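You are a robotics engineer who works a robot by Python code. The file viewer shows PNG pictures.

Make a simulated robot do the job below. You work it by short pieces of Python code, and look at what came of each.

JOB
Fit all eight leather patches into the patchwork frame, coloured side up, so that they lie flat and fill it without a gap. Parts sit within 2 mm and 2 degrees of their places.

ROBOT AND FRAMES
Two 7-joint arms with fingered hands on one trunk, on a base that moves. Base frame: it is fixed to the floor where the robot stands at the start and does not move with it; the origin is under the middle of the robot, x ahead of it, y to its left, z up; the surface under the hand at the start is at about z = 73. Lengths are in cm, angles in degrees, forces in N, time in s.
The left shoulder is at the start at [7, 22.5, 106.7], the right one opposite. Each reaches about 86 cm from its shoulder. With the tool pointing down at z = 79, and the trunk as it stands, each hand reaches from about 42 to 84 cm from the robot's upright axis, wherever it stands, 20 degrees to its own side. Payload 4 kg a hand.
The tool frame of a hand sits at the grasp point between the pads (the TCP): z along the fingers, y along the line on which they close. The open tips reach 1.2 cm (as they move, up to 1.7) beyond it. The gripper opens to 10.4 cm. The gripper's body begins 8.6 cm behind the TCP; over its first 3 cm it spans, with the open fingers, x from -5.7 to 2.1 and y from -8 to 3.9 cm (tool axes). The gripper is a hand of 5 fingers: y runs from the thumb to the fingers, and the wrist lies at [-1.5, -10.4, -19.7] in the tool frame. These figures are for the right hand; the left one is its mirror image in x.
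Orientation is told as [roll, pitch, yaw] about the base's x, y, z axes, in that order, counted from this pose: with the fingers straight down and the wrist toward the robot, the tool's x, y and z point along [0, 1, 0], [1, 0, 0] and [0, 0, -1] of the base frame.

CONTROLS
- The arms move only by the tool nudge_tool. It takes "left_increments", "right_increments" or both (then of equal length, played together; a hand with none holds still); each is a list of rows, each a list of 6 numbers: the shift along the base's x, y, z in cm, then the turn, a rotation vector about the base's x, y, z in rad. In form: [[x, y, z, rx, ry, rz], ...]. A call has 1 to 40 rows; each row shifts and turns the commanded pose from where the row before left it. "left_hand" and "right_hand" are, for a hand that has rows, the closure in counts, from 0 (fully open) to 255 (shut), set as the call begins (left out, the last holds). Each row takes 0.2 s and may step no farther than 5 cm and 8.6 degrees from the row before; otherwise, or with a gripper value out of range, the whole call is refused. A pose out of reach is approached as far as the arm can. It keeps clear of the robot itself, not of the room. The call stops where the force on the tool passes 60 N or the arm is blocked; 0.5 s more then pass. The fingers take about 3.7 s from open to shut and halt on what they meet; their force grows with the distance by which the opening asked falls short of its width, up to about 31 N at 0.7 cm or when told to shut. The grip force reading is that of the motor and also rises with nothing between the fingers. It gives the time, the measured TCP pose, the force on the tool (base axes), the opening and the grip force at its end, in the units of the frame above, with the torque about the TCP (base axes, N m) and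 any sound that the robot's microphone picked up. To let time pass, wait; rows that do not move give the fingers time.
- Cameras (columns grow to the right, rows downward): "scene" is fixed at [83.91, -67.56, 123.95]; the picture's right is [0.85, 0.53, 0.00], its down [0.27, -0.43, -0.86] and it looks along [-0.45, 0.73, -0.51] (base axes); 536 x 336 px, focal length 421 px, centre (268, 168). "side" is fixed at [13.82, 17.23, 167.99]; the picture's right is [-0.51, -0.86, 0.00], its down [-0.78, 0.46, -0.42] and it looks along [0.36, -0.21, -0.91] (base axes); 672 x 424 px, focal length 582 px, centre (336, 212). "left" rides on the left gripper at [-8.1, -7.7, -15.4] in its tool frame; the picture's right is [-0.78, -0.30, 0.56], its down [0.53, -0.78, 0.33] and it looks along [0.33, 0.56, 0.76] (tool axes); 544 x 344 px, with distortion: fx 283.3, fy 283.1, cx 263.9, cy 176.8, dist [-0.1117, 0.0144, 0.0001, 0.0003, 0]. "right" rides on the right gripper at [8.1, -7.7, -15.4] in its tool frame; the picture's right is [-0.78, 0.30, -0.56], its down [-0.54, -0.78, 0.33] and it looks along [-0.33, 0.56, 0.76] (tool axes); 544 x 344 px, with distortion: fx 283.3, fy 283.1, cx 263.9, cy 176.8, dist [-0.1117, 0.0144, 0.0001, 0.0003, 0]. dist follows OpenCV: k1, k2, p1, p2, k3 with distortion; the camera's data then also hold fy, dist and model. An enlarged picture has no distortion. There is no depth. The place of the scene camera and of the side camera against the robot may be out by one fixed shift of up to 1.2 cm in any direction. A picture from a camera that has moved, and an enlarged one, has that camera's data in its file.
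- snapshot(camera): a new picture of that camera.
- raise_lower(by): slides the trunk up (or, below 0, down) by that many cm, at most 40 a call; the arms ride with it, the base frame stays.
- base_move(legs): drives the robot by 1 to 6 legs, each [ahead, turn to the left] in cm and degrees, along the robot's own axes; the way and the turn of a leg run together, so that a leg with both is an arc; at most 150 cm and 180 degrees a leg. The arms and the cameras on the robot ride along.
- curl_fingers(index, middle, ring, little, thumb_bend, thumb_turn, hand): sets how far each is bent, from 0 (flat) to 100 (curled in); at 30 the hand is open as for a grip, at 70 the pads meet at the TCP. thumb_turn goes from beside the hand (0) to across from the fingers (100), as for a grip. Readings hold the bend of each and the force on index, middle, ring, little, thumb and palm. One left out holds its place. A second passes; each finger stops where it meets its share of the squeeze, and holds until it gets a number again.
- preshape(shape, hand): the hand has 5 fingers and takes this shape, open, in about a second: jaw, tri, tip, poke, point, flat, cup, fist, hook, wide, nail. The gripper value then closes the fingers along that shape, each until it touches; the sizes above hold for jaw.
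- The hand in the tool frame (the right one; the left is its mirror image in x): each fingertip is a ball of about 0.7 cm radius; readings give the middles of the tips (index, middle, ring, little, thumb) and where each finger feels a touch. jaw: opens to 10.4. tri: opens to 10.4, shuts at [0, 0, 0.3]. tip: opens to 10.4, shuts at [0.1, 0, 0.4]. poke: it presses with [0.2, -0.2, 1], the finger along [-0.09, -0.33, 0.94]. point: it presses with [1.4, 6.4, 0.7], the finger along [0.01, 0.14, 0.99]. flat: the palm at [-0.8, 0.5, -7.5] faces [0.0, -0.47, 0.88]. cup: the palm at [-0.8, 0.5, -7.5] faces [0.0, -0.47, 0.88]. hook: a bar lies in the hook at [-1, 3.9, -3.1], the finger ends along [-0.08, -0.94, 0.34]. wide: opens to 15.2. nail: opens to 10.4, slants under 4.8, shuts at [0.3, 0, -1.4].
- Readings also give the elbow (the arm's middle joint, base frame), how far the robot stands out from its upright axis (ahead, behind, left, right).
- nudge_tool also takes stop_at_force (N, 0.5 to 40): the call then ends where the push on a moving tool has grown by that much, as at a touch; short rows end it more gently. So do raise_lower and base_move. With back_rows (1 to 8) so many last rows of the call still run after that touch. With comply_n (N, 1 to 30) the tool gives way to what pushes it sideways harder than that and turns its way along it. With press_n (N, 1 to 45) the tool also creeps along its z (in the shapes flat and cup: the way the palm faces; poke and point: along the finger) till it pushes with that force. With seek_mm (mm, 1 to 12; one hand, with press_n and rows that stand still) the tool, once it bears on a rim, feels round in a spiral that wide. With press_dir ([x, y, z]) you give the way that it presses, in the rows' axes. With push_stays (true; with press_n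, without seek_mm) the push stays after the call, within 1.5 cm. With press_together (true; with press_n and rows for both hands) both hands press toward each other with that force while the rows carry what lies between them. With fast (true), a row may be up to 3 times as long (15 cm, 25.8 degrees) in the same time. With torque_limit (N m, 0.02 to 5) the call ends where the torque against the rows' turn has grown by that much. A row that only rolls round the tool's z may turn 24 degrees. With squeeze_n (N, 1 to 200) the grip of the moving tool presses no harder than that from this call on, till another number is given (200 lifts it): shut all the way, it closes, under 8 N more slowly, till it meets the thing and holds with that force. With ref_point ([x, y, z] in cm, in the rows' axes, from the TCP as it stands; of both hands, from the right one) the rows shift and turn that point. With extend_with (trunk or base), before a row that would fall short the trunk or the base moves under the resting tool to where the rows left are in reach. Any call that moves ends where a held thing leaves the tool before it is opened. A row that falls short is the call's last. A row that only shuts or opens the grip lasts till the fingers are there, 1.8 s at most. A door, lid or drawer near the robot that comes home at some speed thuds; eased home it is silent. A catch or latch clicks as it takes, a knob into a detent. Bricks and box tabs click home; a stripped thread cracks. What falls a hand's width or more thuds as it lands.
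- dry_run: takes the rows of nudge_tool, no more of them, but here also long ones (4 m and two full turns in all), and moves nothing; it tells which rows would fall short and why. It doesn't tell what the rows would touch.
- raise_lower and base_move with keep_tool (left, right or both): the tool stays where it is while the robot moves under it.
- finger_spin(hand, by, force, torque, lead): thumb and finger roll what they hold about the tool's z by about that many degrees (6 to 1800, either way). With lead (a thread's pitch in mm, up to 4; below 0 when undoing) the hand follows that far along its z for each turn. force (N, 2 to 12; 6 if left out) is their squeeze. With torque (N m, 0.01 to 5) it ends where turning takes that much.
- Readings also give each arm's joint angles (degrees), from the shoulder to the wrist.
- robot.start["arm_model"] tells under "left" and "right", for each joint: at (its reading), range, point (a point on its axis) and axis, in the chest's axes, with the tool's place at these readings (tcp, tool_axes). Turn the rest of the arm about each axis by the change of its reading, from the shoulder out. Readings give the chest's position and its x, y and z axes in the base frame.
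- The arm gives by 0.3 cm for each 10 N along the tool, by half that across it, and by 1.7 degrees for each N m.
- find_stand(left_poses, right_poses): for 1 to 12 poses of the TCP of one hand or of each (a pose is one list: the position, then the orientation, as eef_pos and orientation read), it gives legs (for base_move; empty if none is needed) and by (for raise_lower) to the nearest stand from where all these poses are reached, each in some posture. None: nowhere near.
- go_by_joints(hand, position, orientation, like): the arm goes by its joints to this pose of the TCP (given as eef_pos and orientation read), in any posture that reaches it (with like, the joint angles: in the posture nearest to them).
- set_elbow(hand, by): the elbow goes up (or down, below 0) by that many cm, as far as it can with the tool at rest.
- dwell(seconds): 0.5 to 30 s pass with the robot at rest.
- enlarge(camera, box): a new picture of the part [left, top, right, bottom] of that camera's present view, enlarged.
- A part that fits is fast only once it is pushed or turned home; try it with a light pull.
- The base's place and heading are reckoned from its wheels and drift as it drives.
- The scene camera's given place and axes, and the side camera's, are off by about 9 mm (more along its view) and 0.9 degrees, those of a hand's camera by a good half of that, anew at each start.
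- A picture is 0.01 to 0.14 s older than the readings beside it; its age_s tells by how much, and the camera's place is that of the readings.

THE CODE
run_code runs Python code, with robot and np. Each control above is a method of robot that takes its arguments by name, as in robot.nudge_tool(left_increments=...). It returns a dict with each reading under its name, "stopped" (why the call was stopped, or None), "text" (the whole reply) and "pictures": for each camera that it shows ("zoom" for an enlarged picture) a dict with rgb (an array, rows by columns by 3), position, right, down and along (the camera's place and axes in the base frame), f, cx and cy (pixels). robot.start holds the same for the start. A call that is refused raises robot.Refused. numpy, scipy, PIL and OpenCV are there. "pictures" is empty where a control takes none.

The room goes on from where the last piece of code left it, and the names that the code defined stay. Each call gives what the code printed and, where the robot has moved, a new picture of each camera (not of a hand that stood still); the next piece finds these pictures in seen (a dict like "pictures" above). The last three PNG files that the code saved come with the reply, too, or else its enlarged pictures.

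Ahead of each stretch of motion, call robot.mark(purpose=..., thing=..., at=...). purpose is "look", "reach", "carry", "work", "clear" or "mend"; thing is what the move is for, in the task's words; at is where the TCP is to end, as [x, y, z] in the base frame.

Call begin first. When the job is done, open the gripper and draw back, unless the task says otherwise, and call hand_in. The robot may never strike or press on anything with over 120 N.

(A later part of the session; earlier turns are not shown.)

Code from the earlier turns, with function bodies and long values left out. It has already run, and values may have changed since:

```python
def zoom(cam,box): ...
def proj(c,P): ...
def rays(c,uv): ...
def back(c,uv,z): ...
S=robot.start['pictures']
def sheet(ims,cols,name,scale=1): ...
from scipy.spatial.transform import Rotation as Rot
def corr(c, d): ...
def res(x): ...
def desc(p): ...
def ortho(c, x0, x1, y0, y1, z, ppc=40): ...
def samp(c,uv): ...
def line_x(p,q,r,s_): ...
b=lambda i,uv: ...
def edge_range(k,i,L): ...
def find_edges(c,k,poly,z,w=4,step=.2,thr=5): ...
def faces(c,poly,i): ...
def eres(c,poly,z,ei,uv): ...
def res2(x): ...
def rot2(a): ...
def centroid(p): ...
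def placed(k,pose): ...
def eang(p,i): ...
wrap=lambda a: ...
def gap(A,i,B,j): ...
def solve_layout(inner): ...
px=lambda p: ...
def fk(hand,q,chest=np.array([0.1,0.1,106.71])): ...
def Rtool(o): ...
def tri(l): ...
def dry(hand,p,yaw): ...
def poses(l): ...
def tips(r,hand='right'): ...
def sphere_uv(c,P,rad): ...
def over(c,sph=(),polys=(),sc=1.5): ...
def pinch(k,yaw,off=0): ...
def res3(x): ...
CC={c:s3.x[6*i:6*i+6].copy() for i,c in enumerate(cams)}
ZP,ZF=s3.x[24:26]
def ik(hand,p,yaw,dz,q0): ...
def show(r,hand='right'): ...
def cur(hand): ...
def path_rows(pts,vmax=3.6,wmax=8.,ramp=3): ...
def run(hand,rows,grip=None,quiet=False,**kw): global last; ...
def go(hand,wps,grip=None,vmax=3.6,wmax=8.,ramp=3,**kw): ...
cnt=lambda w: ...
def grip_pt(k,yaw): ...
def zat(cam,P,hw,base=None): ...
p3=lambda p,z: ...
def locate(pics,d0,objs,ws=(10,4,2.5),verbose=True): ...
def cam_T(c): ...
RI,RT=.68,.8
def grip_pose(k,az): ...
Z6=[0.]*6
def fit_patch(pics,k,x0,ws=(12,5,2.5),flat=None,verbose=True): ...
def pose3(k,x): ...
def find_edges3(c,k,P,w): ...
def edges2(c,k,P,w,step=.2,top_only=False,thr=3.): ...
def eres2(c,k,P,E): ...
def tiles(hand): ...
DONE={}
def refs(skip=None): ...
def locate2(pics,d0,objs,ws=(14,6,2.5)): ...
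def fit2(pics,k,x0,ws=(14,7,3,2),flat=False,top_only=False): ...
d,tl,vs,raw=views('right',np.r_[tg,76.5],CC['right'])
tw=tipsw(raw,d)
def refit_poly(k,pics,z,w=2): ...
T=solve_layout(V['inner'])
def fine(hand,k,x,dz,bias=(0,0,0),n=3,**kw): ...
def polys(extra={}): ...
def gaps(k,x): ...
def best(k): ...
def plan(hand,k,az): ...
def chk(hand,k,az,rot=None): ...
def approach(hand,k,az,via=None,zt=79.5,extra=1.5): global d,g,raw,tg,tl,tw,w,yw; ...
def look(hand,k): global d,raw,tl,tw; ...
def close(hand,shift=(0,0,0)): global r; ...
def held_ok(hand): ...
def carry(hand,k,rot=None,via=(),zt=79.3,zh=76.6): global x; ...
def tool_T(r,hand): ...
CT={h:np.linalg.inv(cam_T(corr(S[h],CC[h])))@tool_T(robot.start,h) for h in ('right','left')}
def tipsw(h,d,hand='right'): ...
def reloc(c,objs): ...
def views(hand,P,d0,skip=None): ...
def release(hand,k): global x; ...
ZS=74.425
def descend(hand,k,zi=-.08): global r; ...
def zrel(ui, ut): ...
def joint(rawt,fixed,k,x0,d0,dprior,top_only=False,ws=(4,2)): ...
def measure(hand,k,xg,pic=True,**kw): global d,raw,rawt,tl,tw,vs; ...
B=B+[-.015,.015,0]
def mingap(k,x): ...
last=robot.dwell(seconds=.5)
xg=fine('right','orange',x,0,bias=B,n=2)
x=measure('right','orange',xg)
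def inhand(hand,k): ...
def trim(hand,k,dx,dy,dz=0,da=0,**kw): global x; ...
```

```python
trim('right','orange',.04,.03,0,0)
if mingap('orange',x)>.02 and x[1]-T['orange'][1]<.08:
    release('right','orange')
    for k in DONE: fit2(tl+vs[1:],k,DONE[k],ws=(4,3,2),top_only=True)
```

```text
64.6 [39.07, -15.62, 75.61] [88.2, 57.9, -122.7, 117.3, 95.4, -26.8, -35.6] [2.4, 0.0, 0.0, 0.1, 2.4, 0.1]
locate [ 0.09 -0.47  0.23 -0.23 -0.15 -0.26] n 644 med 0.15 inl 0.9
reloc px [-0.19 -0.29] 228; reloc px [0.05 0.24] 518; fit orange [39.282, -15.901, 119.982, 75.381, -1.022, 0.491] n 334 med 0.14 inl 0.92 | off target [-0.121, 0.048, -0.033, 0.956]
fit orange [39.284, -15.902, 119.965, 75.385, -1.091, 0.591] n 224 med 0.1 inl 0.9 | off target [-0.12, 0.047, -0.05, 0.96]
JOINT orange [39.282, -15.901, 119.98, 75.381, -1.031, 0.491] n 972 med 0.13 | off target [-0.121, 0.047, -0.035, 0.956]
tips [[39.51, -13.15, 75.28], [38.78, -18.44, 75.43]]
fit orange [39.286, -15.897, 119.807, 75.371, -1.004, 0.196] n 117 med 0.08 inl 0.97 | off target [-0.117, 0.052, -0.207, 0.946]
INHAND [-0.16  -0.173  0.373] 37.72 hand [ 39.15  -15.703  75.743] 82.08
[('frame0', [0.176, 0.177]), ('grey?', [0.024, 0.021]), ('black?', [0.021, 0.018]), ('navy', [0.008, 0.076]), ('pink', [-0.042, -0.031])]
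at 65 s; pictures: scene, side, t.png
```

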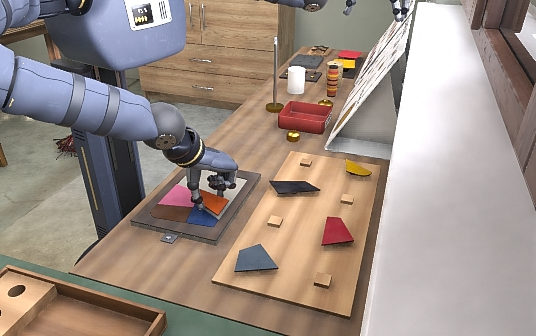

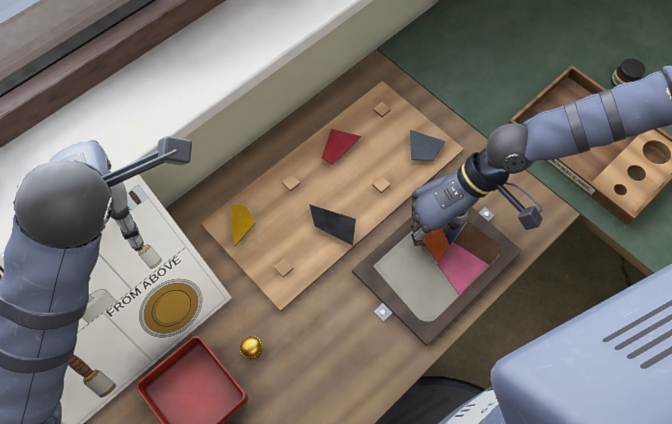

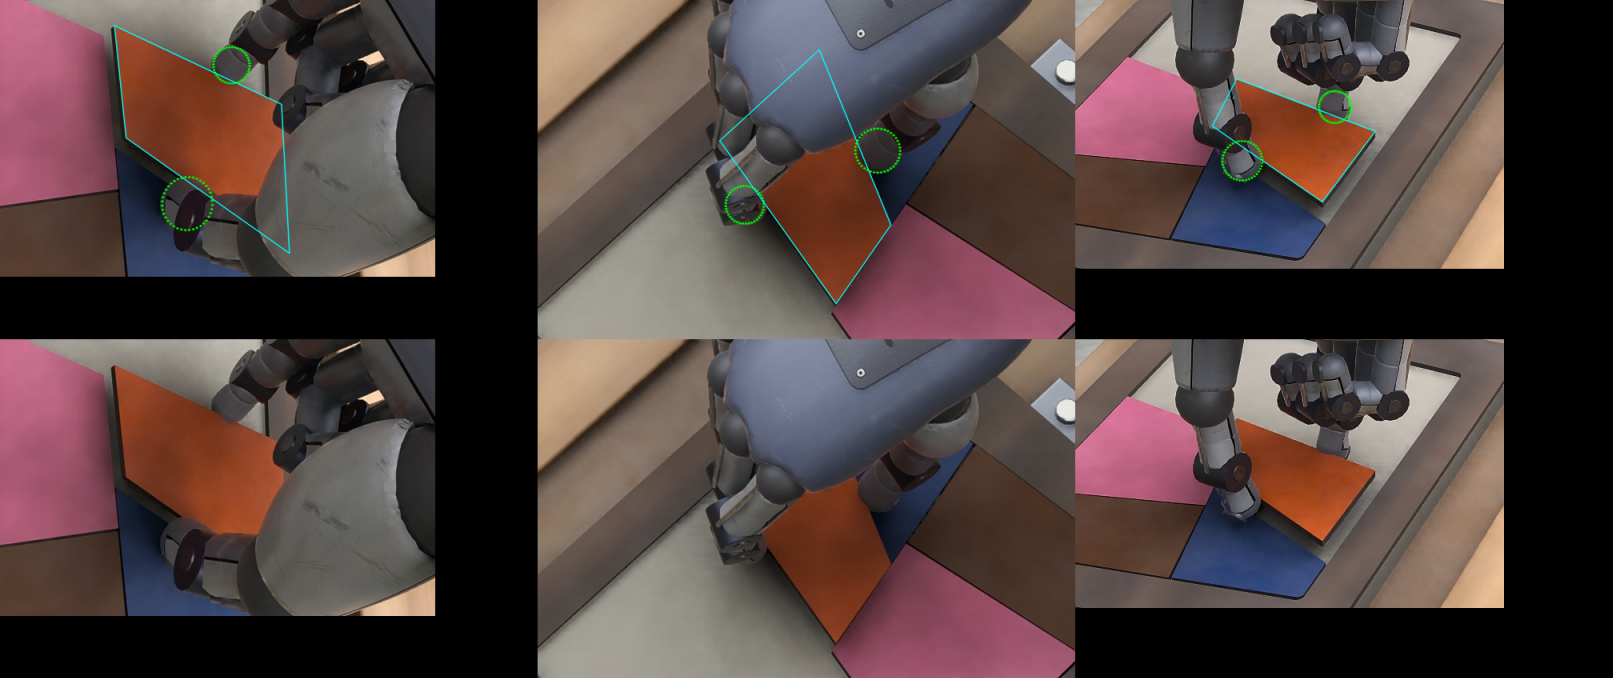

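```python
trim('right','orange',.09,0,0,0)
if mingap('orange',x)>.02 and x[1]-T['orange'][1]<.08:
    release('right','orange')
    for k in DONE: fit2(tl+vs[1:],k,DONE[k],ws=(4,3,2),top_only=True)
```

```text
65.1 [39.18, -15.63, 75.56] [88.1, 57.7, -122.6, 117.1, 95.6, -26.8, -35.7] [2.4, 0.1, 0.0, 0.0, 2.3, 0.0]
locate [-0.01 -0.36  0.14 -0.27 -0.17 -0.24] n 634 med 0.15 inl 0.91
reloc px [-0.23 -0.22] 230; reloc px [0.05 0.28] 517; fit orange [39.387, -15.85, 120.163, 75.348, -0.495, 0.464] n 337 med 0.1 inl 0.92 | off target [-0.017, 0.098, 0.148, 0.923]
fit orange [39.385, -15.849, 120.175, 75.348, -0.521, 0.54] n 220 med 0.11 inl 0.91 | off target [-0.019, 0.1, 0.16, 0.923]
JOINT orange [39.387, -15.851, 120.163, 75.347, -0.498, 0.462] n 963 med 0.12 | off target [-0.017, 0.098, 0.149, 0.922]
tips [[39.62, -13.09, 75.27], [38.89, -18.38, 75.42]]
fit orange [39.398, -15.844, 119.968, 75.33, -0.437, 0.081] n 121 med 0.06 inl 0.94 | off target [-0.006, 0.105, -0.046, 0.905]
INHAND [-0.164 -0.177  0.403] 37.88 hand [ 39.258 -15.646  75.732] 82.09
[('frame0', [0.067, 0.052]), ('grey?', [-0.036, -0.022]), ('black?', [-0.022, -0.017]), ('navy', [0.096, 0.143]), ('pink', [0.074, 0.074])]
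at 65 s; pictures: scene, side, t.png
```

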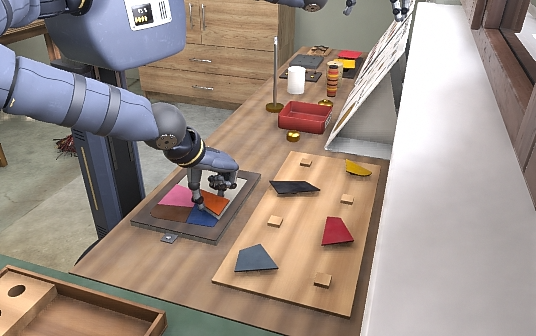

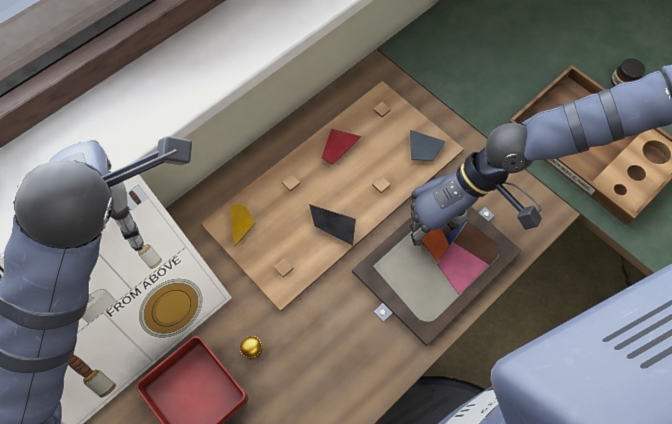

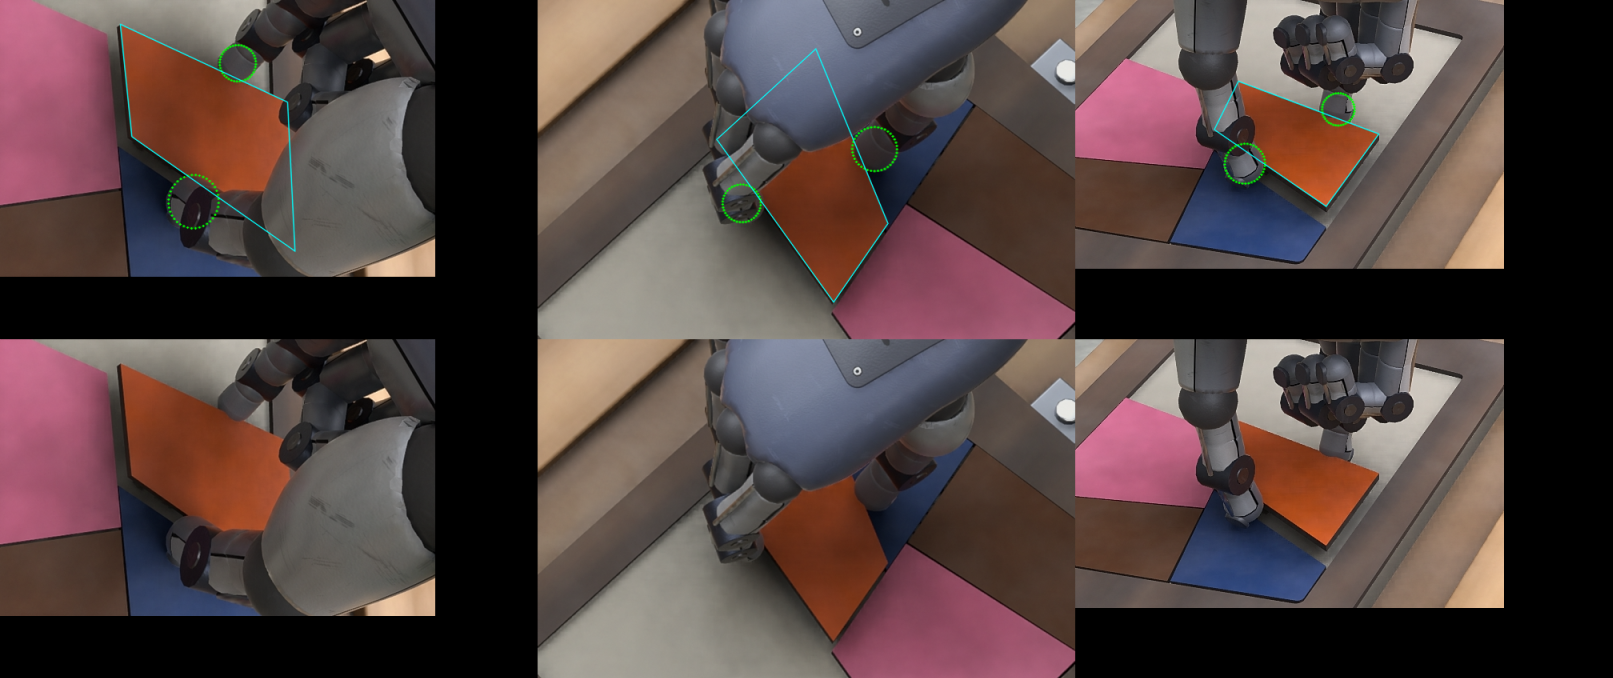

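```python
release('right','orange')
for k in DONE: fit2(tl+vs[1:],k,DONE[k],ws=(4,3,2),top_only=True)
```

```text
66.5 5.23 [0.0, 0.0, 0.0, 0.1, 0.0, 0.0] []
locate [-0.01 -0.35  0.13 -0.26 -0.17 -0.23] n 657 med 0.15 inl 0.91
reloc px [-0.29 -0.14] 249; reloc px [0.02 0.23] 496; fit orange [39.376, -15.888, 119.762, 74.417, -0.088, -0.054] n 293 med 0.11 inl 0.94 | off target [-0.027, 0.061, -0.253, -0.008]
fit orange [39.377, -15.887, 119.751, 74.419, -0.115, 0.012] n 171 med 0.1 inl 0.94 | off target [-0.027, 0.062, -0.263, -0.006]
JOINT orange [39.376, -15.888, 119.764, 74.417, -0.091, -0.047] n 943 med 0.12 | off target [-0.027, 0.061, -0.251, -0.008]
tips [[39.68, -12.34, 75.34], [38.78, -19.02, 75.43]]
shift in drop [-0.011 -0.037 -0.399]
[('frame0', [0.076, 0.097]), ('grey?', [0.021, 0.0]), ('black?', [-0.0, -0.012]), ('navy', [0.026, 0.122]), ('pink', [0.05, 0.075])]
fit navy [40.129, -20.084, -74.641, 74.425, 0.07, -0.066] n 206 med 0.19 inl 0.8 | off target [0.004, 0.036, 0.339, 0.0]
fit brown [34.24, -22.092, -140.256, 74.445, 0.46, 0.477] n 203 med 0.19 inl 0.86 | off target [-0.004, 0.014, -0.334, 0.02]
fit pink [32.299, -17.022, 30.212, 74.422, -0.167, 0.076] n 288 med 0.07 inl 0.97 | off target [0.018, 0.008, 0.148, -0.003]
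at 67 s; pictures: scene, right, side, t.png
```

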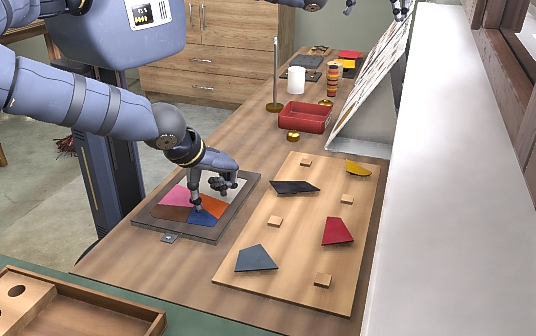

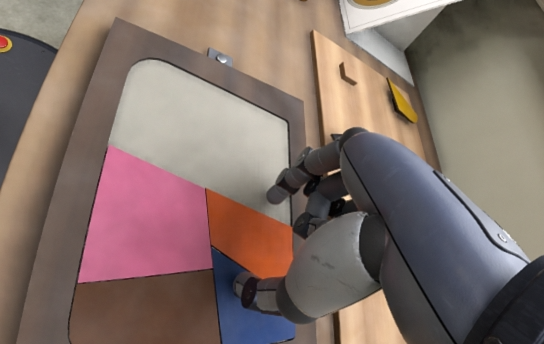

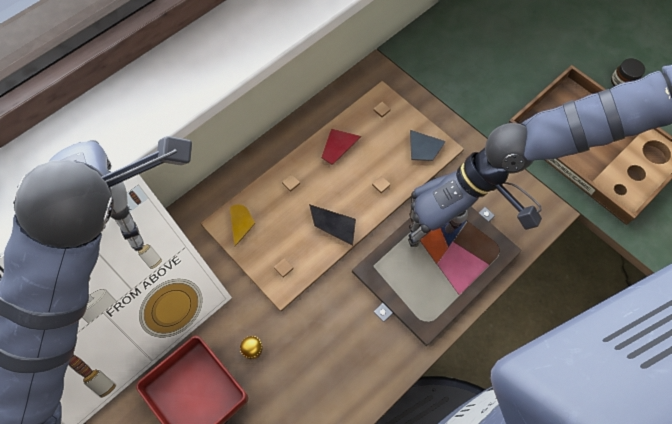

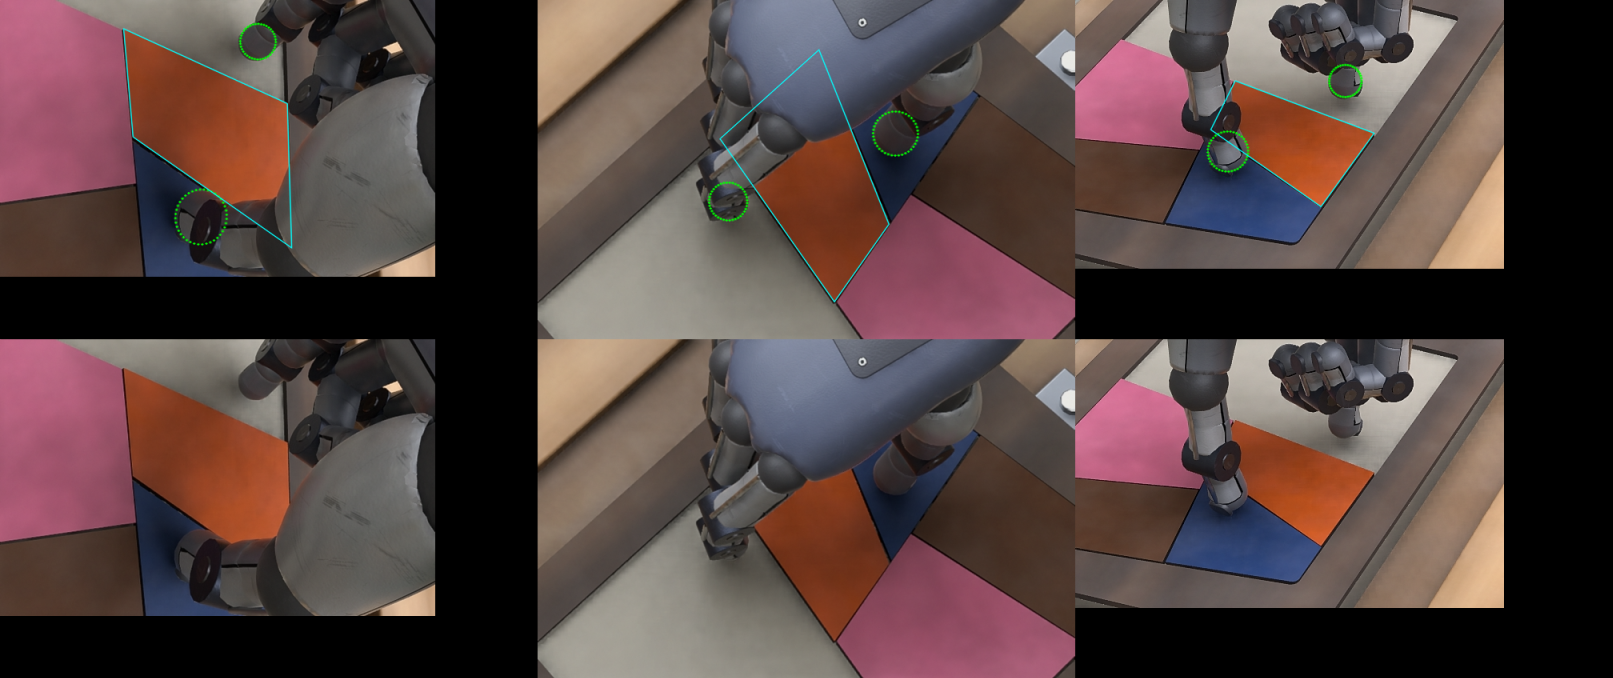

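```python
DONE['orange']=x.copy(); Q=placed('orange',x[:3]); print(Q.round(2))
ey=np.interp(39.3,Q[:2,0],Q[:2,1])
tcp=(cam_T(corr(raw,d))@CT['right'])[:3,3]; Rr=Rot.from_rotvec([np.radians(-4),0,0]).as_matrix()
ti=tcp+Rr@(tw[0]-tcp); dd=np.array([39.3,ey+.58,74.97])-ti; print(dd,tcp+Rr@(tw[1]-tcp)+dd)
robot.mark(purpose='work',thing='orange leather patch',at=[float(v) for v in np.array(last['right_eef_pos'])+dd+[0,-.3,0]])
r=run('right',[[float(dd[0]*a),float(dd[1]*a),float(dd[2]*b),float(np.radians(-4)*b),0.,0.] for a,b in zip([.35,.4,.25],[.5,.4,.1])])
x=measure('right','orange',x,top_only=True,ws=(8,4,2))
c=corr(zat('scene',tw[0],20,S['scene']),CC['scene']); c2=corr(zat('right',tw[0],45),d)
sheet([over(c,[(tw[0],RI)],[pose3('orange',x)],1),over(c2,[(tw[0],RI)],[pose3('orange',x)],1)],2,'t.png')
```

```text
[[ 34.79 -13.75]
 [ 42.16 -13.76]
 [ 43.3  -18.93]
 [ 36.24 -17.15]]
[-0.38062982 -0.80433382 -0.13929102] [ 38.40192872 -19.83529882  75.52205987]
t 67.5 stop None {'eef_pos': [38.8, -16.41, 75.48], 'orientation': [-0.4, 3.7, 81.5], 'ft_force': [0.8, -0.3, 3.7], 'ft_torque': [0.09, -0.06, 0.0], 'opening': 5.27, 'grasp_force': 0.0, 'shape': 'tip', 'bend': [49.0, 93.0, 95.0, 96.0, 51.0, 100.0], 'finger forces': [2.8, 0.1, 0.0, 0.1, 0.0, 0.1], 'fingertips': [[0.08, 3.48, 0.43], [-0.93, -0.43, -4.82], [-2.42, -0.71, -5.45], [-3.6, -0.79, -6.29], [0.0, -3.4, 0.31]], 'touch': [[0.32, 3.66, 1.17], None, None, None, None], 'joint angles': [87.8, 57.9, -121.5, 118.5, 88.2, -30.5, -28.2], 'elbow': [25.99, -49.8, 111.19]} chest [0.06, 0.06, 112.91]
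["right joints allow a turn about the tool's z of: [0.0, -190.0]"]
locate [ 0.03 -0.39  0.15 -0.24 -0.17 -0.12] n 692 med 0.15 inl 0.9
reloc px [-0.28 -0.17] 241; reloc px [0.02 0.28] 498; fit orange [39.372, -15.886, 119.779, 74.416, -0.06, 0.008] n 312 med 0.09 inl 0.94 | off target [-0.031, 0.063, -0.236, -0.009]
fit orange [39.374, -15.885, 119.772, 74.418, -0.085, 0.043] n 181 med 0.1 inl 0.92 | off target [-0.029, 0.063, -0.242, -0.007]
JOINT orange [39.372, -15.886, 119.78, 74.416, -0.065, 0.013] n 985 med 0.12 | off target [-0.031, 0.063, -0.235, -0.009]
tips [[39.28, -12.99, 74.96], [38.36, -19.79, 75.53]]
at 67 s; pictures: scene, right, side, t.png
```

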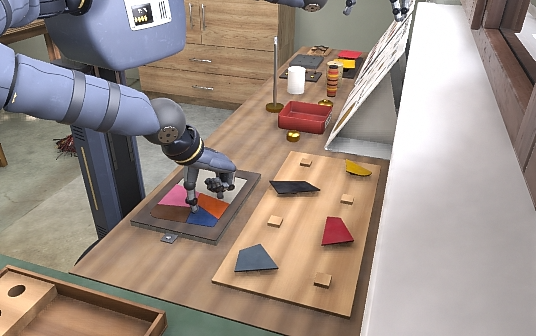

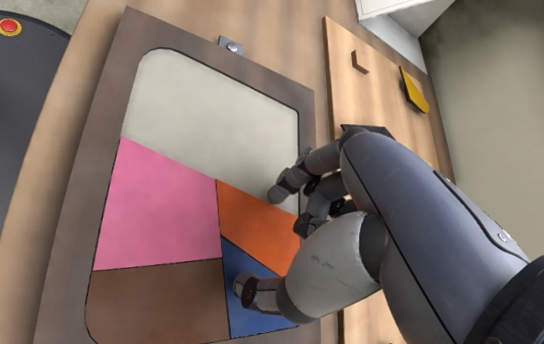

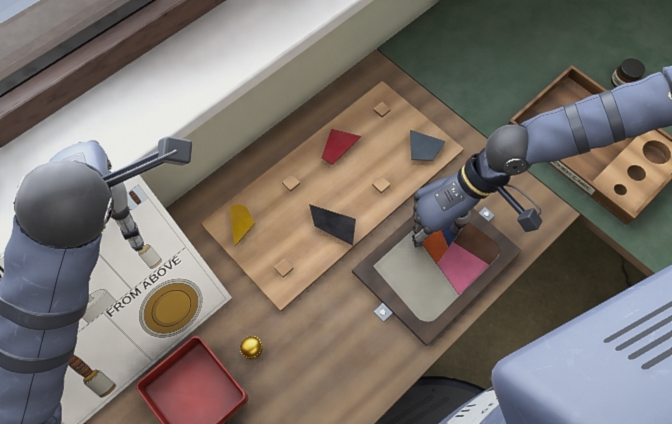

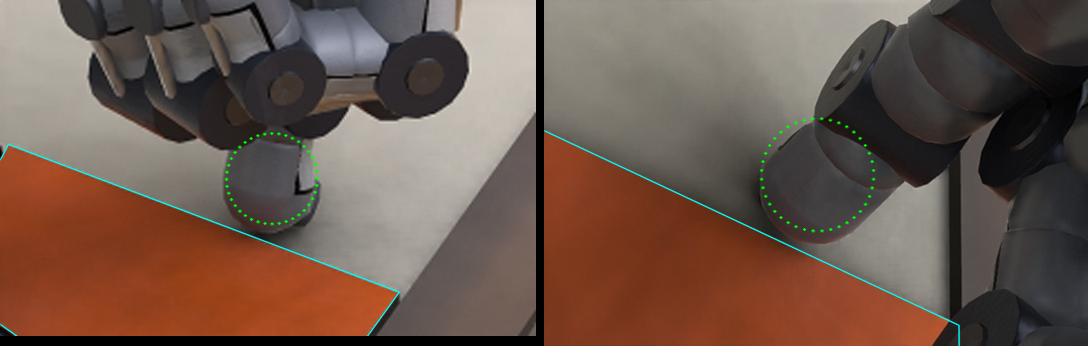

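```python
r=run('right',[[0,-.08,.08,0,0,0],[0,-.11,.01,0,0,0],[0,-.08,0,0,0,0]],quiet=True); print(r['right_finger forces'],r.get('right_touch'))
x=measure('right','orange',x,top_only=True,ws=(12,6,3,2)); print(gaps('orange',x))
for k in ('navy','pink'): fit2(tl+vs[1:],k,DONE[k],ws=(4,3,2),top_only=True)
c=corr(zat('scene',tw[0],20,S['scene']),CC['scene']); c2=corr(zat('right',tw[0],45),d)
sheet([over(c,[(tw[0],RI)],[pose3('orange',x)],1),over(c2,[(tw[0],RI)],[pose3('orange',x)],1)],2,'t.png')
```

```text
[0.1, 0.1, 0.0, 0.1, 0.0, 0.0] None
locate [ 0.06 -0.5   0.18 -0.27 -0.31 -0.14] n 700 med 0.17 inl 0.86
reloc px [-0.24 -0.14] 247; reloc px [0.09 0.33] 497; fit orange [39.408, -16.029, 120.501, 74.423, -0.231, 0.103] n 288 med 0.08 inl 0.93 | off target [0.004, -0.08, 0.487, -0.002]
fit orange [39.409, -16.027, 120.485, 74.425, -0.127, 0.037] n 169 med 0.07 inl 0.93 | off target [0.006, -0.079, 0.471, -0.0]
JOINT orange [39.408, -16.029, 120.502, 74.423, -0.233, 0.106] n 983 med 0.13 | off target [0.004, -0.08, 0.487, -0.002]
tips [[39.41, -13.55, 75.06], [38.42, -20.09, 75.54]]
[('frame0', [0.095, 0.048]), ('grey?', [0.126, 0.168]), ('black?', [0.169, 0.188]), ('navy', [-0.045, -0.042]), ('pink', [0.022, -0.001])]
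fit navy [40.138, -20.12, -74.781, 74.429, -0.033, -0.4] n 236 med 0.15 inl 0.89 | off target [0.012, -0.0, 0.199, 0.004]
fit pink [32.297, -17.021, 30.202, 74.424, -0.171, 0.072] n 293 med 0.11 inl 0.98 | off target [0.016, 0.009, 0.137, -0.001]
at 68 s; pictures: scene, right, side, t.png
```

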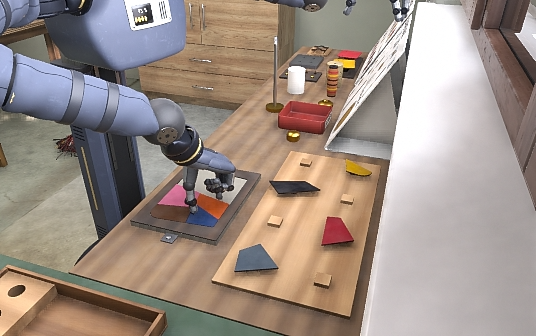

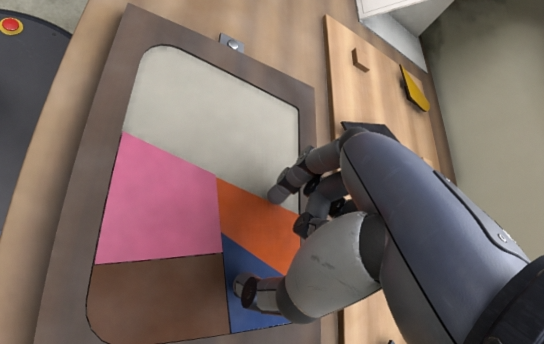

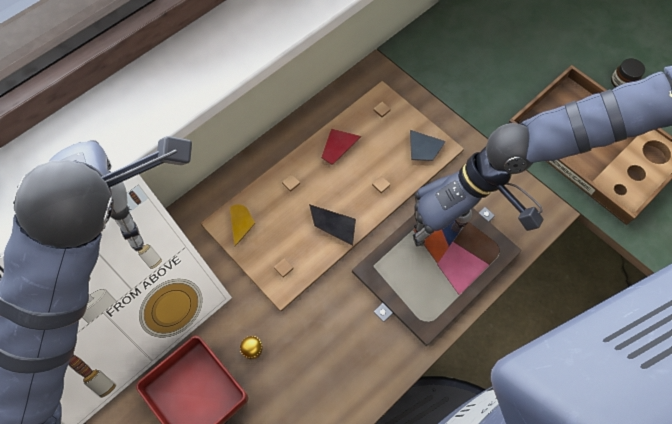

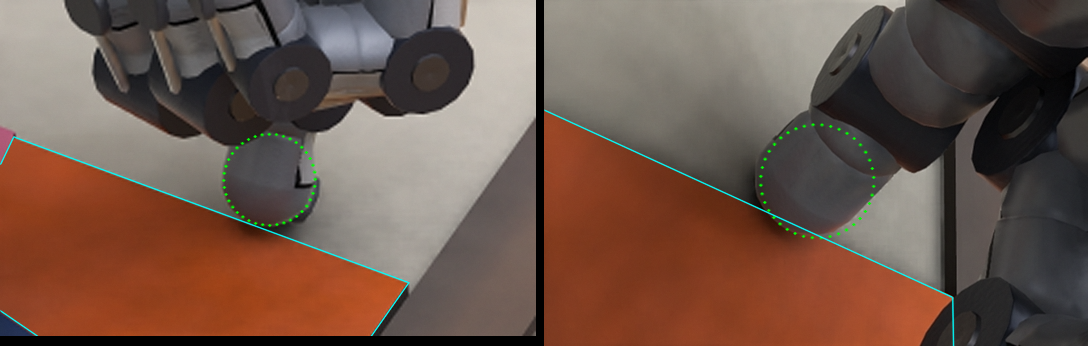

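```python
DONE['orange']=x.copy(); DONE['navy']=fit2(tl+vs[1:],'navy',[40.13,-20.125,-74.8,ZS,0,0],ws=(3,2),top_only=True,flat=True)
def go(hand,wps,grip=None,vmax=3.6,wmax=8.,ramp=3,**kw):
    global UNROLL
    rows=path_rows([cur(hand)]+list(wps),vmax,wmax,ramp); tot=np.degrees(sum(a[5] for a in rows))
    if UNROLL is not None:
        cy=np.r_[0,np.cumsum([a[5] for a in rows])]; fr_=np.clip((np.arange(len(cy))-1)/min(6,len(rows)-1),0,1)
        Rs=[Rot.from_rotvec([0,0,a])*Rot.from_rotvec(np.array(UNROLL)*b) for a,b in zip(cy,fr_)]
        for i,a in enumerate(rows): a[3:]=map(float,(Rs[i+1]*Rs[i].inv()).as_rotvec())
    t=robot.dry_run(**{hand+'_increments':rows})['text']
    if not t.startswith('every'): raise RuntimeError(t)
    UNROLL=None
    return run(hand,rows,grip,**kw)
UNROLL=[np.radians(4),0,0]
SQ=2.5
def close(hand):
    global r
    r=run(hand,[Z6],grip=255,squeeze_n=SQ,quiet=True)
    print(r['t'],{k_:r.get(hand+'_'+k_) for k_ in ('eef_pos','opening','finger forces','touch')},r[hand+'_fingertips'][0],r[hand+'_fingertips'][4])
def held_ok(hand):
    t=last.get(hand+'_touch'); f=last[hand+'_fingertips']
    return bool(t and t[0] and t[4] and t[0][2]-f[0][2]<.17 and t[4][2]-f[4][2]<.19 and min(last[hand+'_finger forces'][0],last[hand+'_finger forces'][4])>1.2)
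c_=cur('right')
approach('right','grey',-42,via=[[c_[0],c_[1]+.4,79.5,c_[3]]])
ok=descend('right','grey',zi=-.1); print(ok)
```

```text
fit navy [40.134, -20.118, -74.629, 74.425, -0.0, -0.0] n 237 med 0.2 inl 0.85 | off target [0.009, 0.002, 0.352, 0.0]
t 72.5 stop None {'eef_pos': [54.82, -25.08, 76.88], 'orientation': [-0.1, -0.2, -41.8], 'ft_force': [0.0, 0.5, 0.4], 'ft_torque': [0.01, 0.0, 0.0], 'opening': 7.07, 'grasp_force': 0.0, 'shape': 'tip', 'bend': [43.0, 93.0, 95.0, 96.0, 42.0, 100.0], 'finger forces': [0.0, 0.0, 0.0, 0.0, 0.1, 0.0], 'fingertips': [[-0.05, 4.17, 0.35], [-0.93, -0.43, -4.82], [-2.42, -0.71, -5.45], [-3.6, -0.79, -6.29], [0.01, -4.24, 0.31]], 'joint angles': [73.6, 45.1, -97.9, 104.3, 37.4, -85.8, 110.6], 'elbow': [30.67, -44.65, 105.34]} chest [0.08, 0.12, 112.63]
["right joints allow a turn about the tool's z of: [90.0, -70.0]"]
locate [ 0.07 -0.37  0.1  -0.12 -0.2  -0.01] n 174 med 0.09 inl 0.99
tips [[57.98, -27.77, 76.62], [51.75, -22.12, 76.64]] off [ 0.03 -0.11] -0.33
locate [ 0.08 -0.43  0.25 -0.17 -0.3  -0.1 ] n 169 med 0.09 inl 1.0
tips [[57.97, -27.69, 74.99], [51.73, -22.06, 74.99]] off [ 0.01 -0.03] -0.19
74.8 {'eef_pos': [54.87, -24.84, 75.25], 'opening': 5.14, 'finger forces': [2.2, 0.0, 0.0, 0.0, 2.1, 0.0], 'touch': [[0.1, 2.53, 0.46], None, None, None, [0.12, -2.98, 0.3]]} [0.0, 3.09, 0.42] [0.0, -3.64, 0.34]
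True
at 75 s; pictures: scene, right, side, t.png
```

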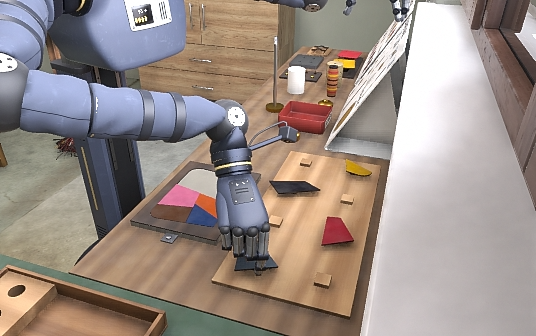

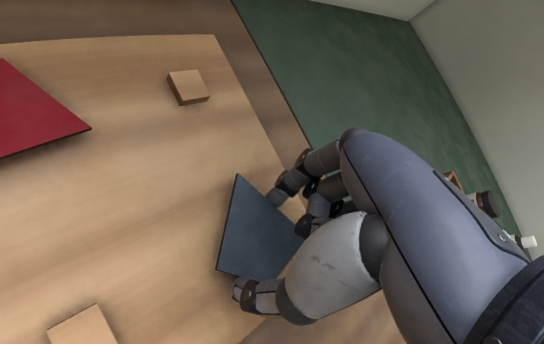

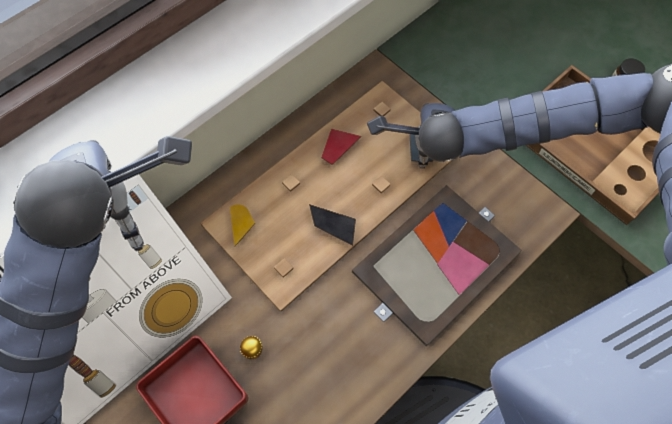

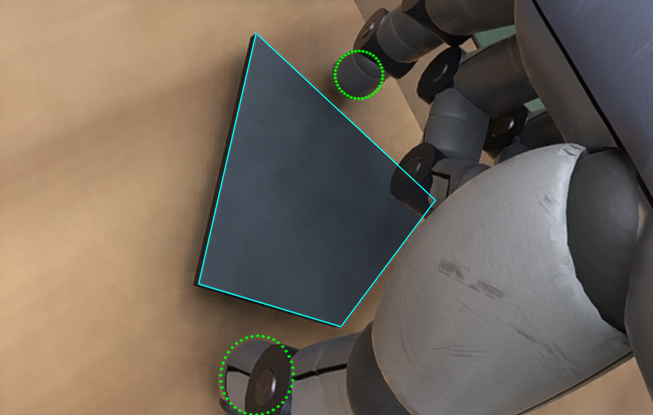

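```python
def survey(update=True):
    out={}
    for k in DONE:
        P=np.r_[DONE[k][:2],ZS]; fx=[corr(zat(c,P,hw,S[c]),CC[c]) for c,hw in (('side',56),('scene',45))]
        out[k]=fit2(fx,k,np.r_[DONE[k][:3],ZS,0,0],ws=(5,3,2),top_only=True)
    if update: DONE.update(out)
    return out
survey(); print(gaps('orange',DONE['orange']))
carry('right','grey',zh=76.45); inhand('right','grey')
B=best('grey'); print(B,gaps('grey',T['grey']+B),zrel(ZF,ZS-.3))
```

```text
fit navy [40.133, -20.136, -74.168, 74.443, 0.223, 0.25] n 166 med 0.22 inl 0.84 | off target [0.008, -0.016, 0.813, 0.018]
fit brown [34.245, -22.103, -140.063, 74.444, 0.739, 0.236] n 179 med 0.17 inl 0.99 | off target [0.002, 0.003, -0.141, 0.019]
fit pink [32.298, -17.032, 30.205, 74.426, -0.1, -0.086] n 252 med 0.11 inl 1.0 | off target [0.017, -0.002, 0.14, 0.001]
fit orange [39.415, -16.037, 120.495, 74.42, -0.198, 0.114] n 175 med 0.1 inl 0.94 | off target [0.012, -0.088, 0.48, -0.005]
[('frame0', [0.089, 0.043]), ('grey?', [0.135, 0.176]), ('black?', [0.177, 0.196]), ('navy', [-0.004, 0.041]), ('pink', [0.028, 0.002])]
t 77.9 stop None {'eef_pos': [38.84, -11.34, 76.31], 'orientation': [-0.1, -0.2, 23.2], 'ft_force': [0.9, 0.1, 0.2], 'ft_torque': [-0.02, 0.02, 0.01], 'opening': 5.22, 'grasp_force': 2.5, 'shape': 'tip', 'bend': [52.0, 96.0, 98.0, 99.0, 48.0, 100.0], 'finger forces': [2.3, 0.0, 0.0, 0.0, 2.3, 0.0], 'fingertips': [[0.0, 3.09, 0.42], [-0.9, -0.5, -5.19], [-2.57, -0.59, -6.05], [-3.59, -0.77, -6.49], [0.0, -3.64, 0.34]], 'touch': [[0.08, 2.51, 0.42], None, None, None, [0.16, -3.02, 0.26]], 'joint angles': [72.7, 49.7, -110.5, 134.0, 19.4, -64.7, 81.2], 'elbow': [28.57, -46.27, 105.16]} chest [-0.01, 0.05, 112.62]
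["right joints allow a turn about the tool's z of: [90.0, -50.0]"]
locate [ 0.06 -0.41  0.27 -0.14 -0.13 -0.13] n 486 med 0.1 inl 0.94
reloc px [0.21 0.12] 154; reloc px [-0.06  0.16] 439; fit grey [38.927, -11.121, 65.451, 76.199, 0.001, -0.668] n 377 med 0.22 inl 0.85 | off target [-0.091, -0.144, 0.429, 1.774]
fit grey [38.934, -11.135, 65.461, 76.213, 0.055, -0.704] n 214 med 0.15 inl 0.86 | off target [-0.083, -0.159, 0.439, 1.788]
JOINT grey [38.929, -11.126, 65.468, 76.204, 0.014, -0.66] n 854 med 0.16 | off target [-0.088, -0.15, 0.446, 1.779]
tips [[41.88, -10.08, 76.12], [35.69, -12.74, 76.18]]
fit grey [38.913, -11.115, 65.467, 76.227, 0.027, -0.483] n 168 med 0.08 inl 0.93 | off target [-0.104, -0.138, 0.445, 1.802]
INHAND [ 0.221 -0.039  0.302] 42.22 hand [ 39.035 -11.301  76.531] 23.24
[ 0.0036971  -0.02824264 -0.02797273] [('frame0', [0.075, 0.075]), ('red?', [0.098, 0.096]), ('black?', [0.06, 0.065]), ('orange', [0.105, 0.149])] -0.8851952114216459
at 78 s; pictures: scene, right, side, t.png
```

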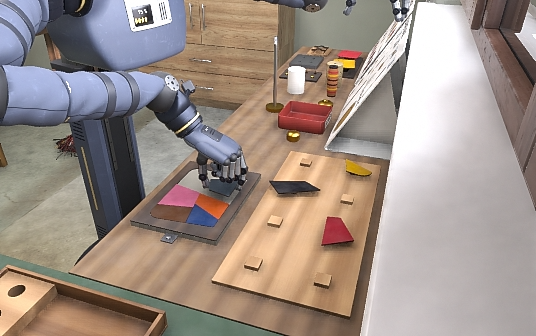

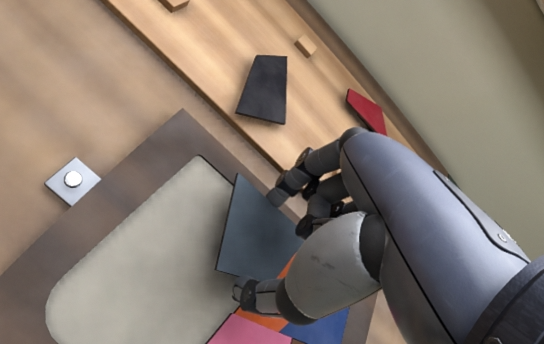

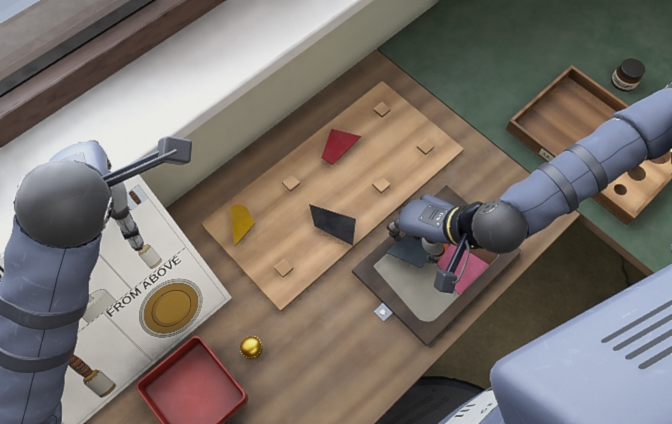

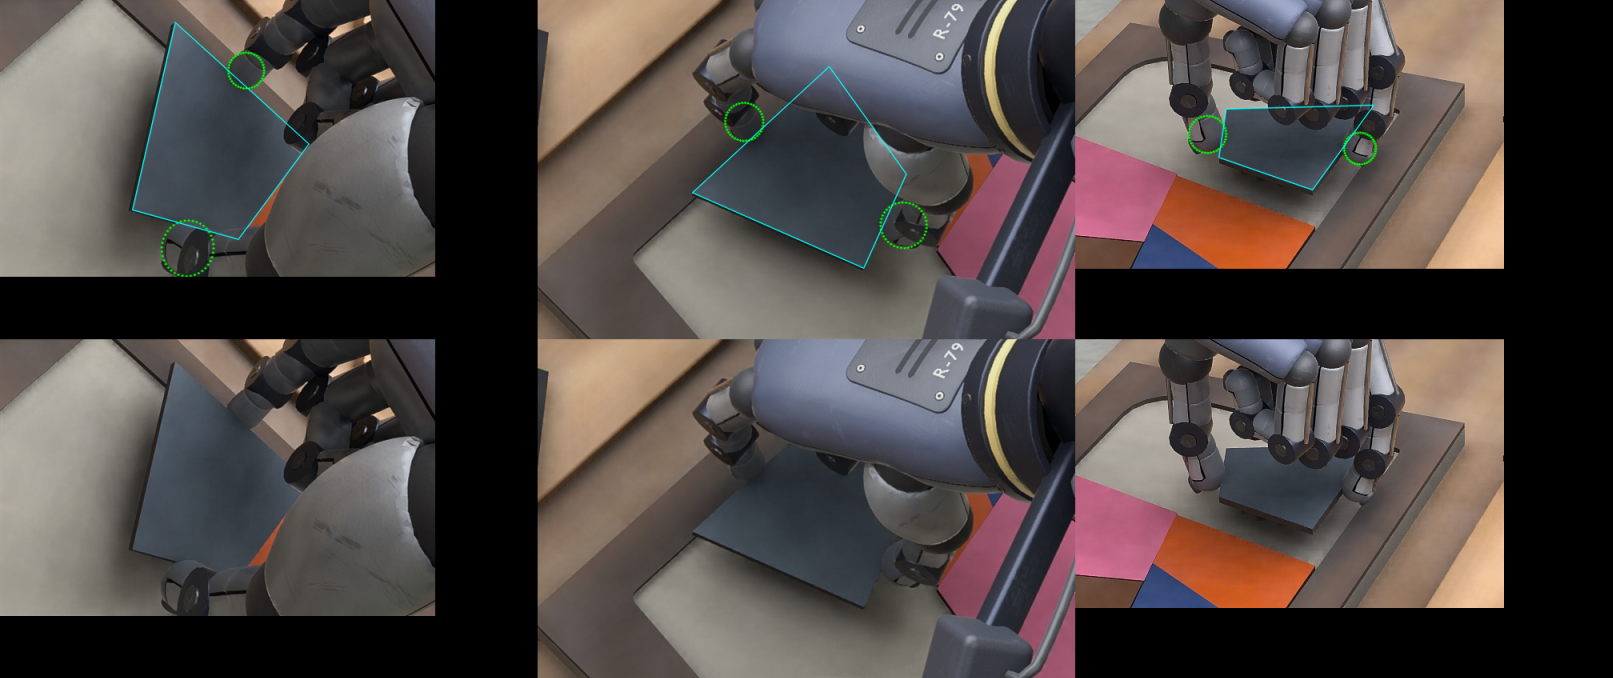

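```python
for k in DONE: DONE[k][3:]=[ZS,0,0]
DONE['navy'][2]=-74.5
B=np.array([.015,-.075,.1])
xg=fine('right','grey',x,-.8,bias=B); x=measure('right','grey',xg); inhand('right','grey'); print(gaps('grey',x))
```

```text
step [0.102 0.075] -0.8 -0.35
78.8 [38.99, -11.22, 75.65] [-0.1, -0.2, 23.2] [2.4, 0.0, 0.0, 0.0, 2.5, 0.0] [[0.03, 2.54, 0.42], None, None, None, [0.12, -2.94, 0.29]] [0.1, -0.1, 0.4]
locate [ 0.13 -0.42  0.23 -0.14 -0.32 -0.05] n 496 med 0.11 inl 0.91
reloc px [0.24 0.12] 133; reloc px [-0.14  0.12] 486; fit grey [38.932, -11.016, 65.446, 75.488, 0.068, -0.612] n 382 med 0.13 inl 0.89 | off target [-0.086, -0.039, 0.424, 1.063]
fit grey [38.933, -11.018, 65.496, 75.494, 0.204, -0.733] n 220 med 0.16 inl 0.86 | off target [-0.084, -0.041, 0.474, 1.069]
JOINT grey [38.932, -11.017, 65.449, 75.489, 0.06, -0.617] n 866 med 0.11 | off target [-0.085, -0.041, 0.427, 1.064]
tips [[41.9, -9.99, 75.38], [35.71, -12.64, 75.44]]
fit grey [38.931, -11.015, 65.423, 75.492, 0.009, -0.53] n 168 med 0.09 inl 0.93 | off target [-0.087, -0.038, 0.4, 1.067]
INHAND [ 0.222 -0.04   0.299] 42.23 hand [ 39.053 -11.202  75.793] 23.19
[('frame0', [0.194, 0.138]), ('red?', [0.031, 0.08]), ('black?', [-0.011, -0.036]), ('orange', [0.118, 0.124])]
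at 79 s; pictures: scene, right, side, t.png
```

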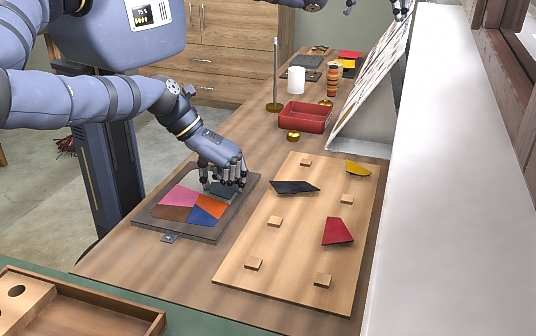

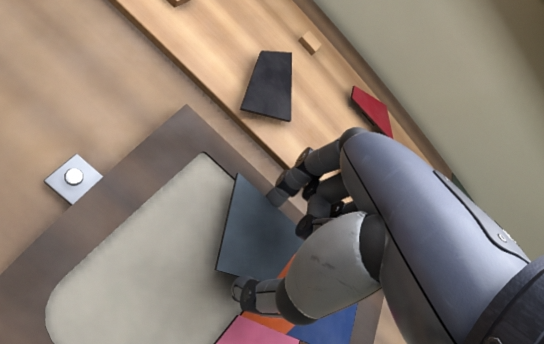

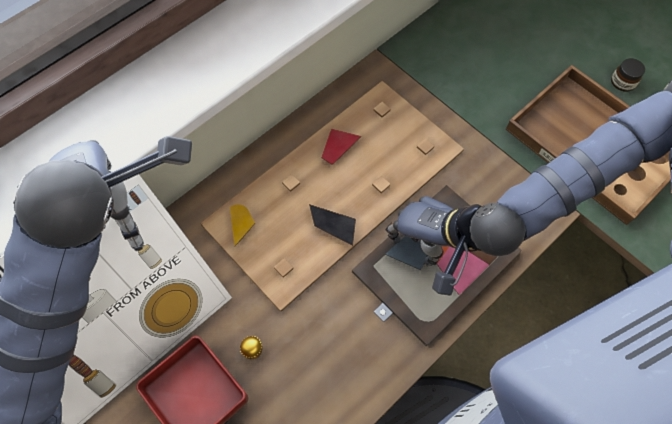

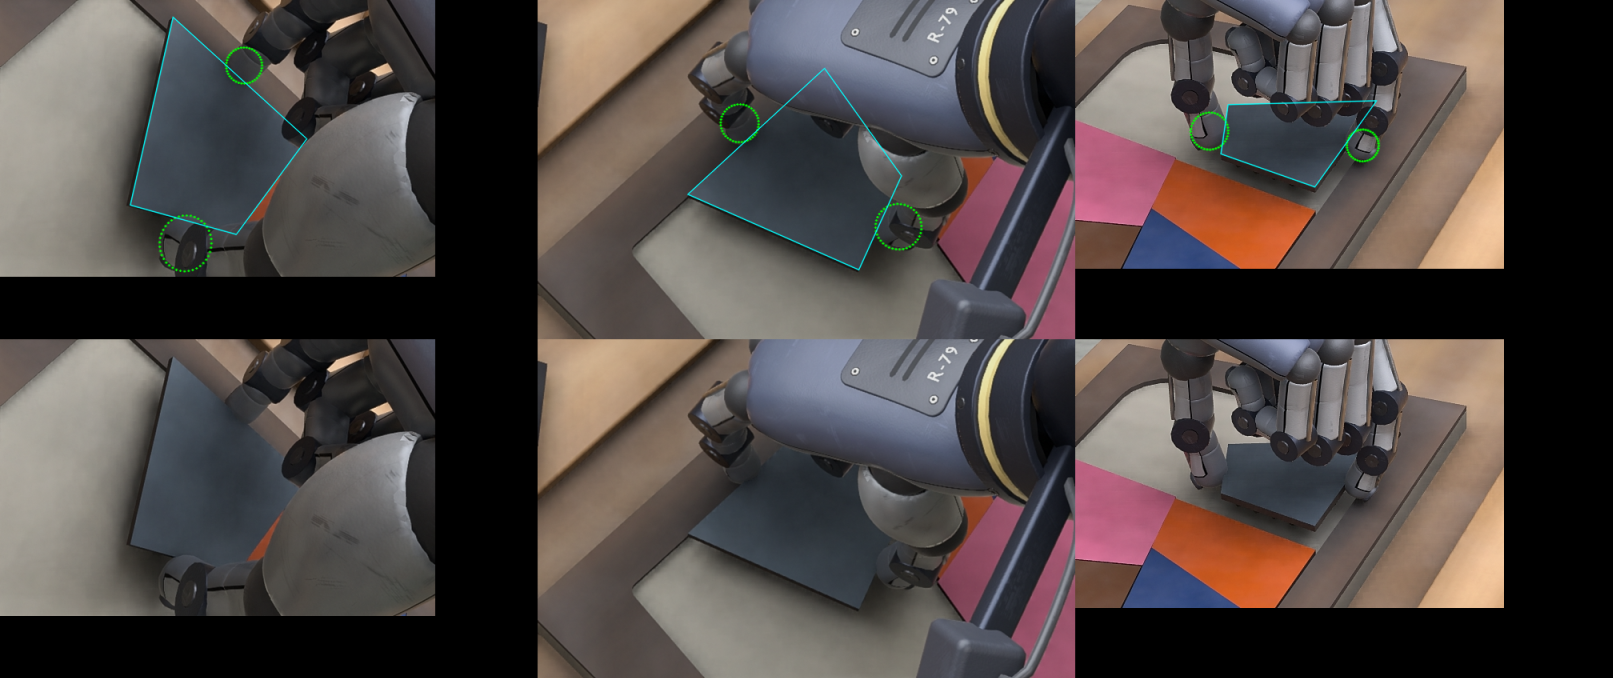

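```python
trim('right','grey',.1,-.02,-.12,0)
e=x[:3]-T['grey']
if mingap('grey',x)>.025 and e[0]>-.03 and e[1]<-.02:
    release('right','grey')
```

```text
79.4 [39.05, -11.11, 75.57] [71.5, 49.0, -110.6, 132.7, 18.1, -64.2, 81.6] [2.4, 0.1, 0.0, 0.0, 2.4, 0.1]
locate [ 0.21 -0.37  0.23 -0.13 -0.17 -0.05] n 490 med 0.1 inl 0.91
reloc px [0.16 0.15] 141; reloc px [-0.13  0.12] 476; fit grey [39.048, -10.957, 65.445, 75.334, 0.034, -0.715] n 377 med 0.15 inl 0.9 | off target [0.03, 0.02, 0.423, 0.909]
fit grey [39.049, -10.958, 65.452, 75.337, 0.135, -0.709] n 214 med 0.16 inl 0.89 | off target [0.032, 0.018, 0.43, 0.912]
JOINT grey [39.048, -10.957, 65.446, 75.335, 0.038, -0.712] n 859 med 0.11 | off target [0.03, 0.019, 0.423, 0.91]
tips [[42.0, -9.92, 75.25], [35.81, -12.57, 75.31]]
fit grey [39.033, -10.948, 65.412, 75.36, 0.014, -0.532] n 168 med 0.08 inl 0.93 | off target [0.016, 0.028, 0.39, 0.935]
INHAND [ 0.222 -0.04   0.299] 42.23 hand [ 39.156 -11.136  75.661] 23.18
[('frame0', [0.067, 0.012]), ('red?', [0.045, 0.094]), ('black?', [0.118, 0.093]), ('orange', [0.177, 0.182])]
at 79 s; pictures: scene, side, t.png
```

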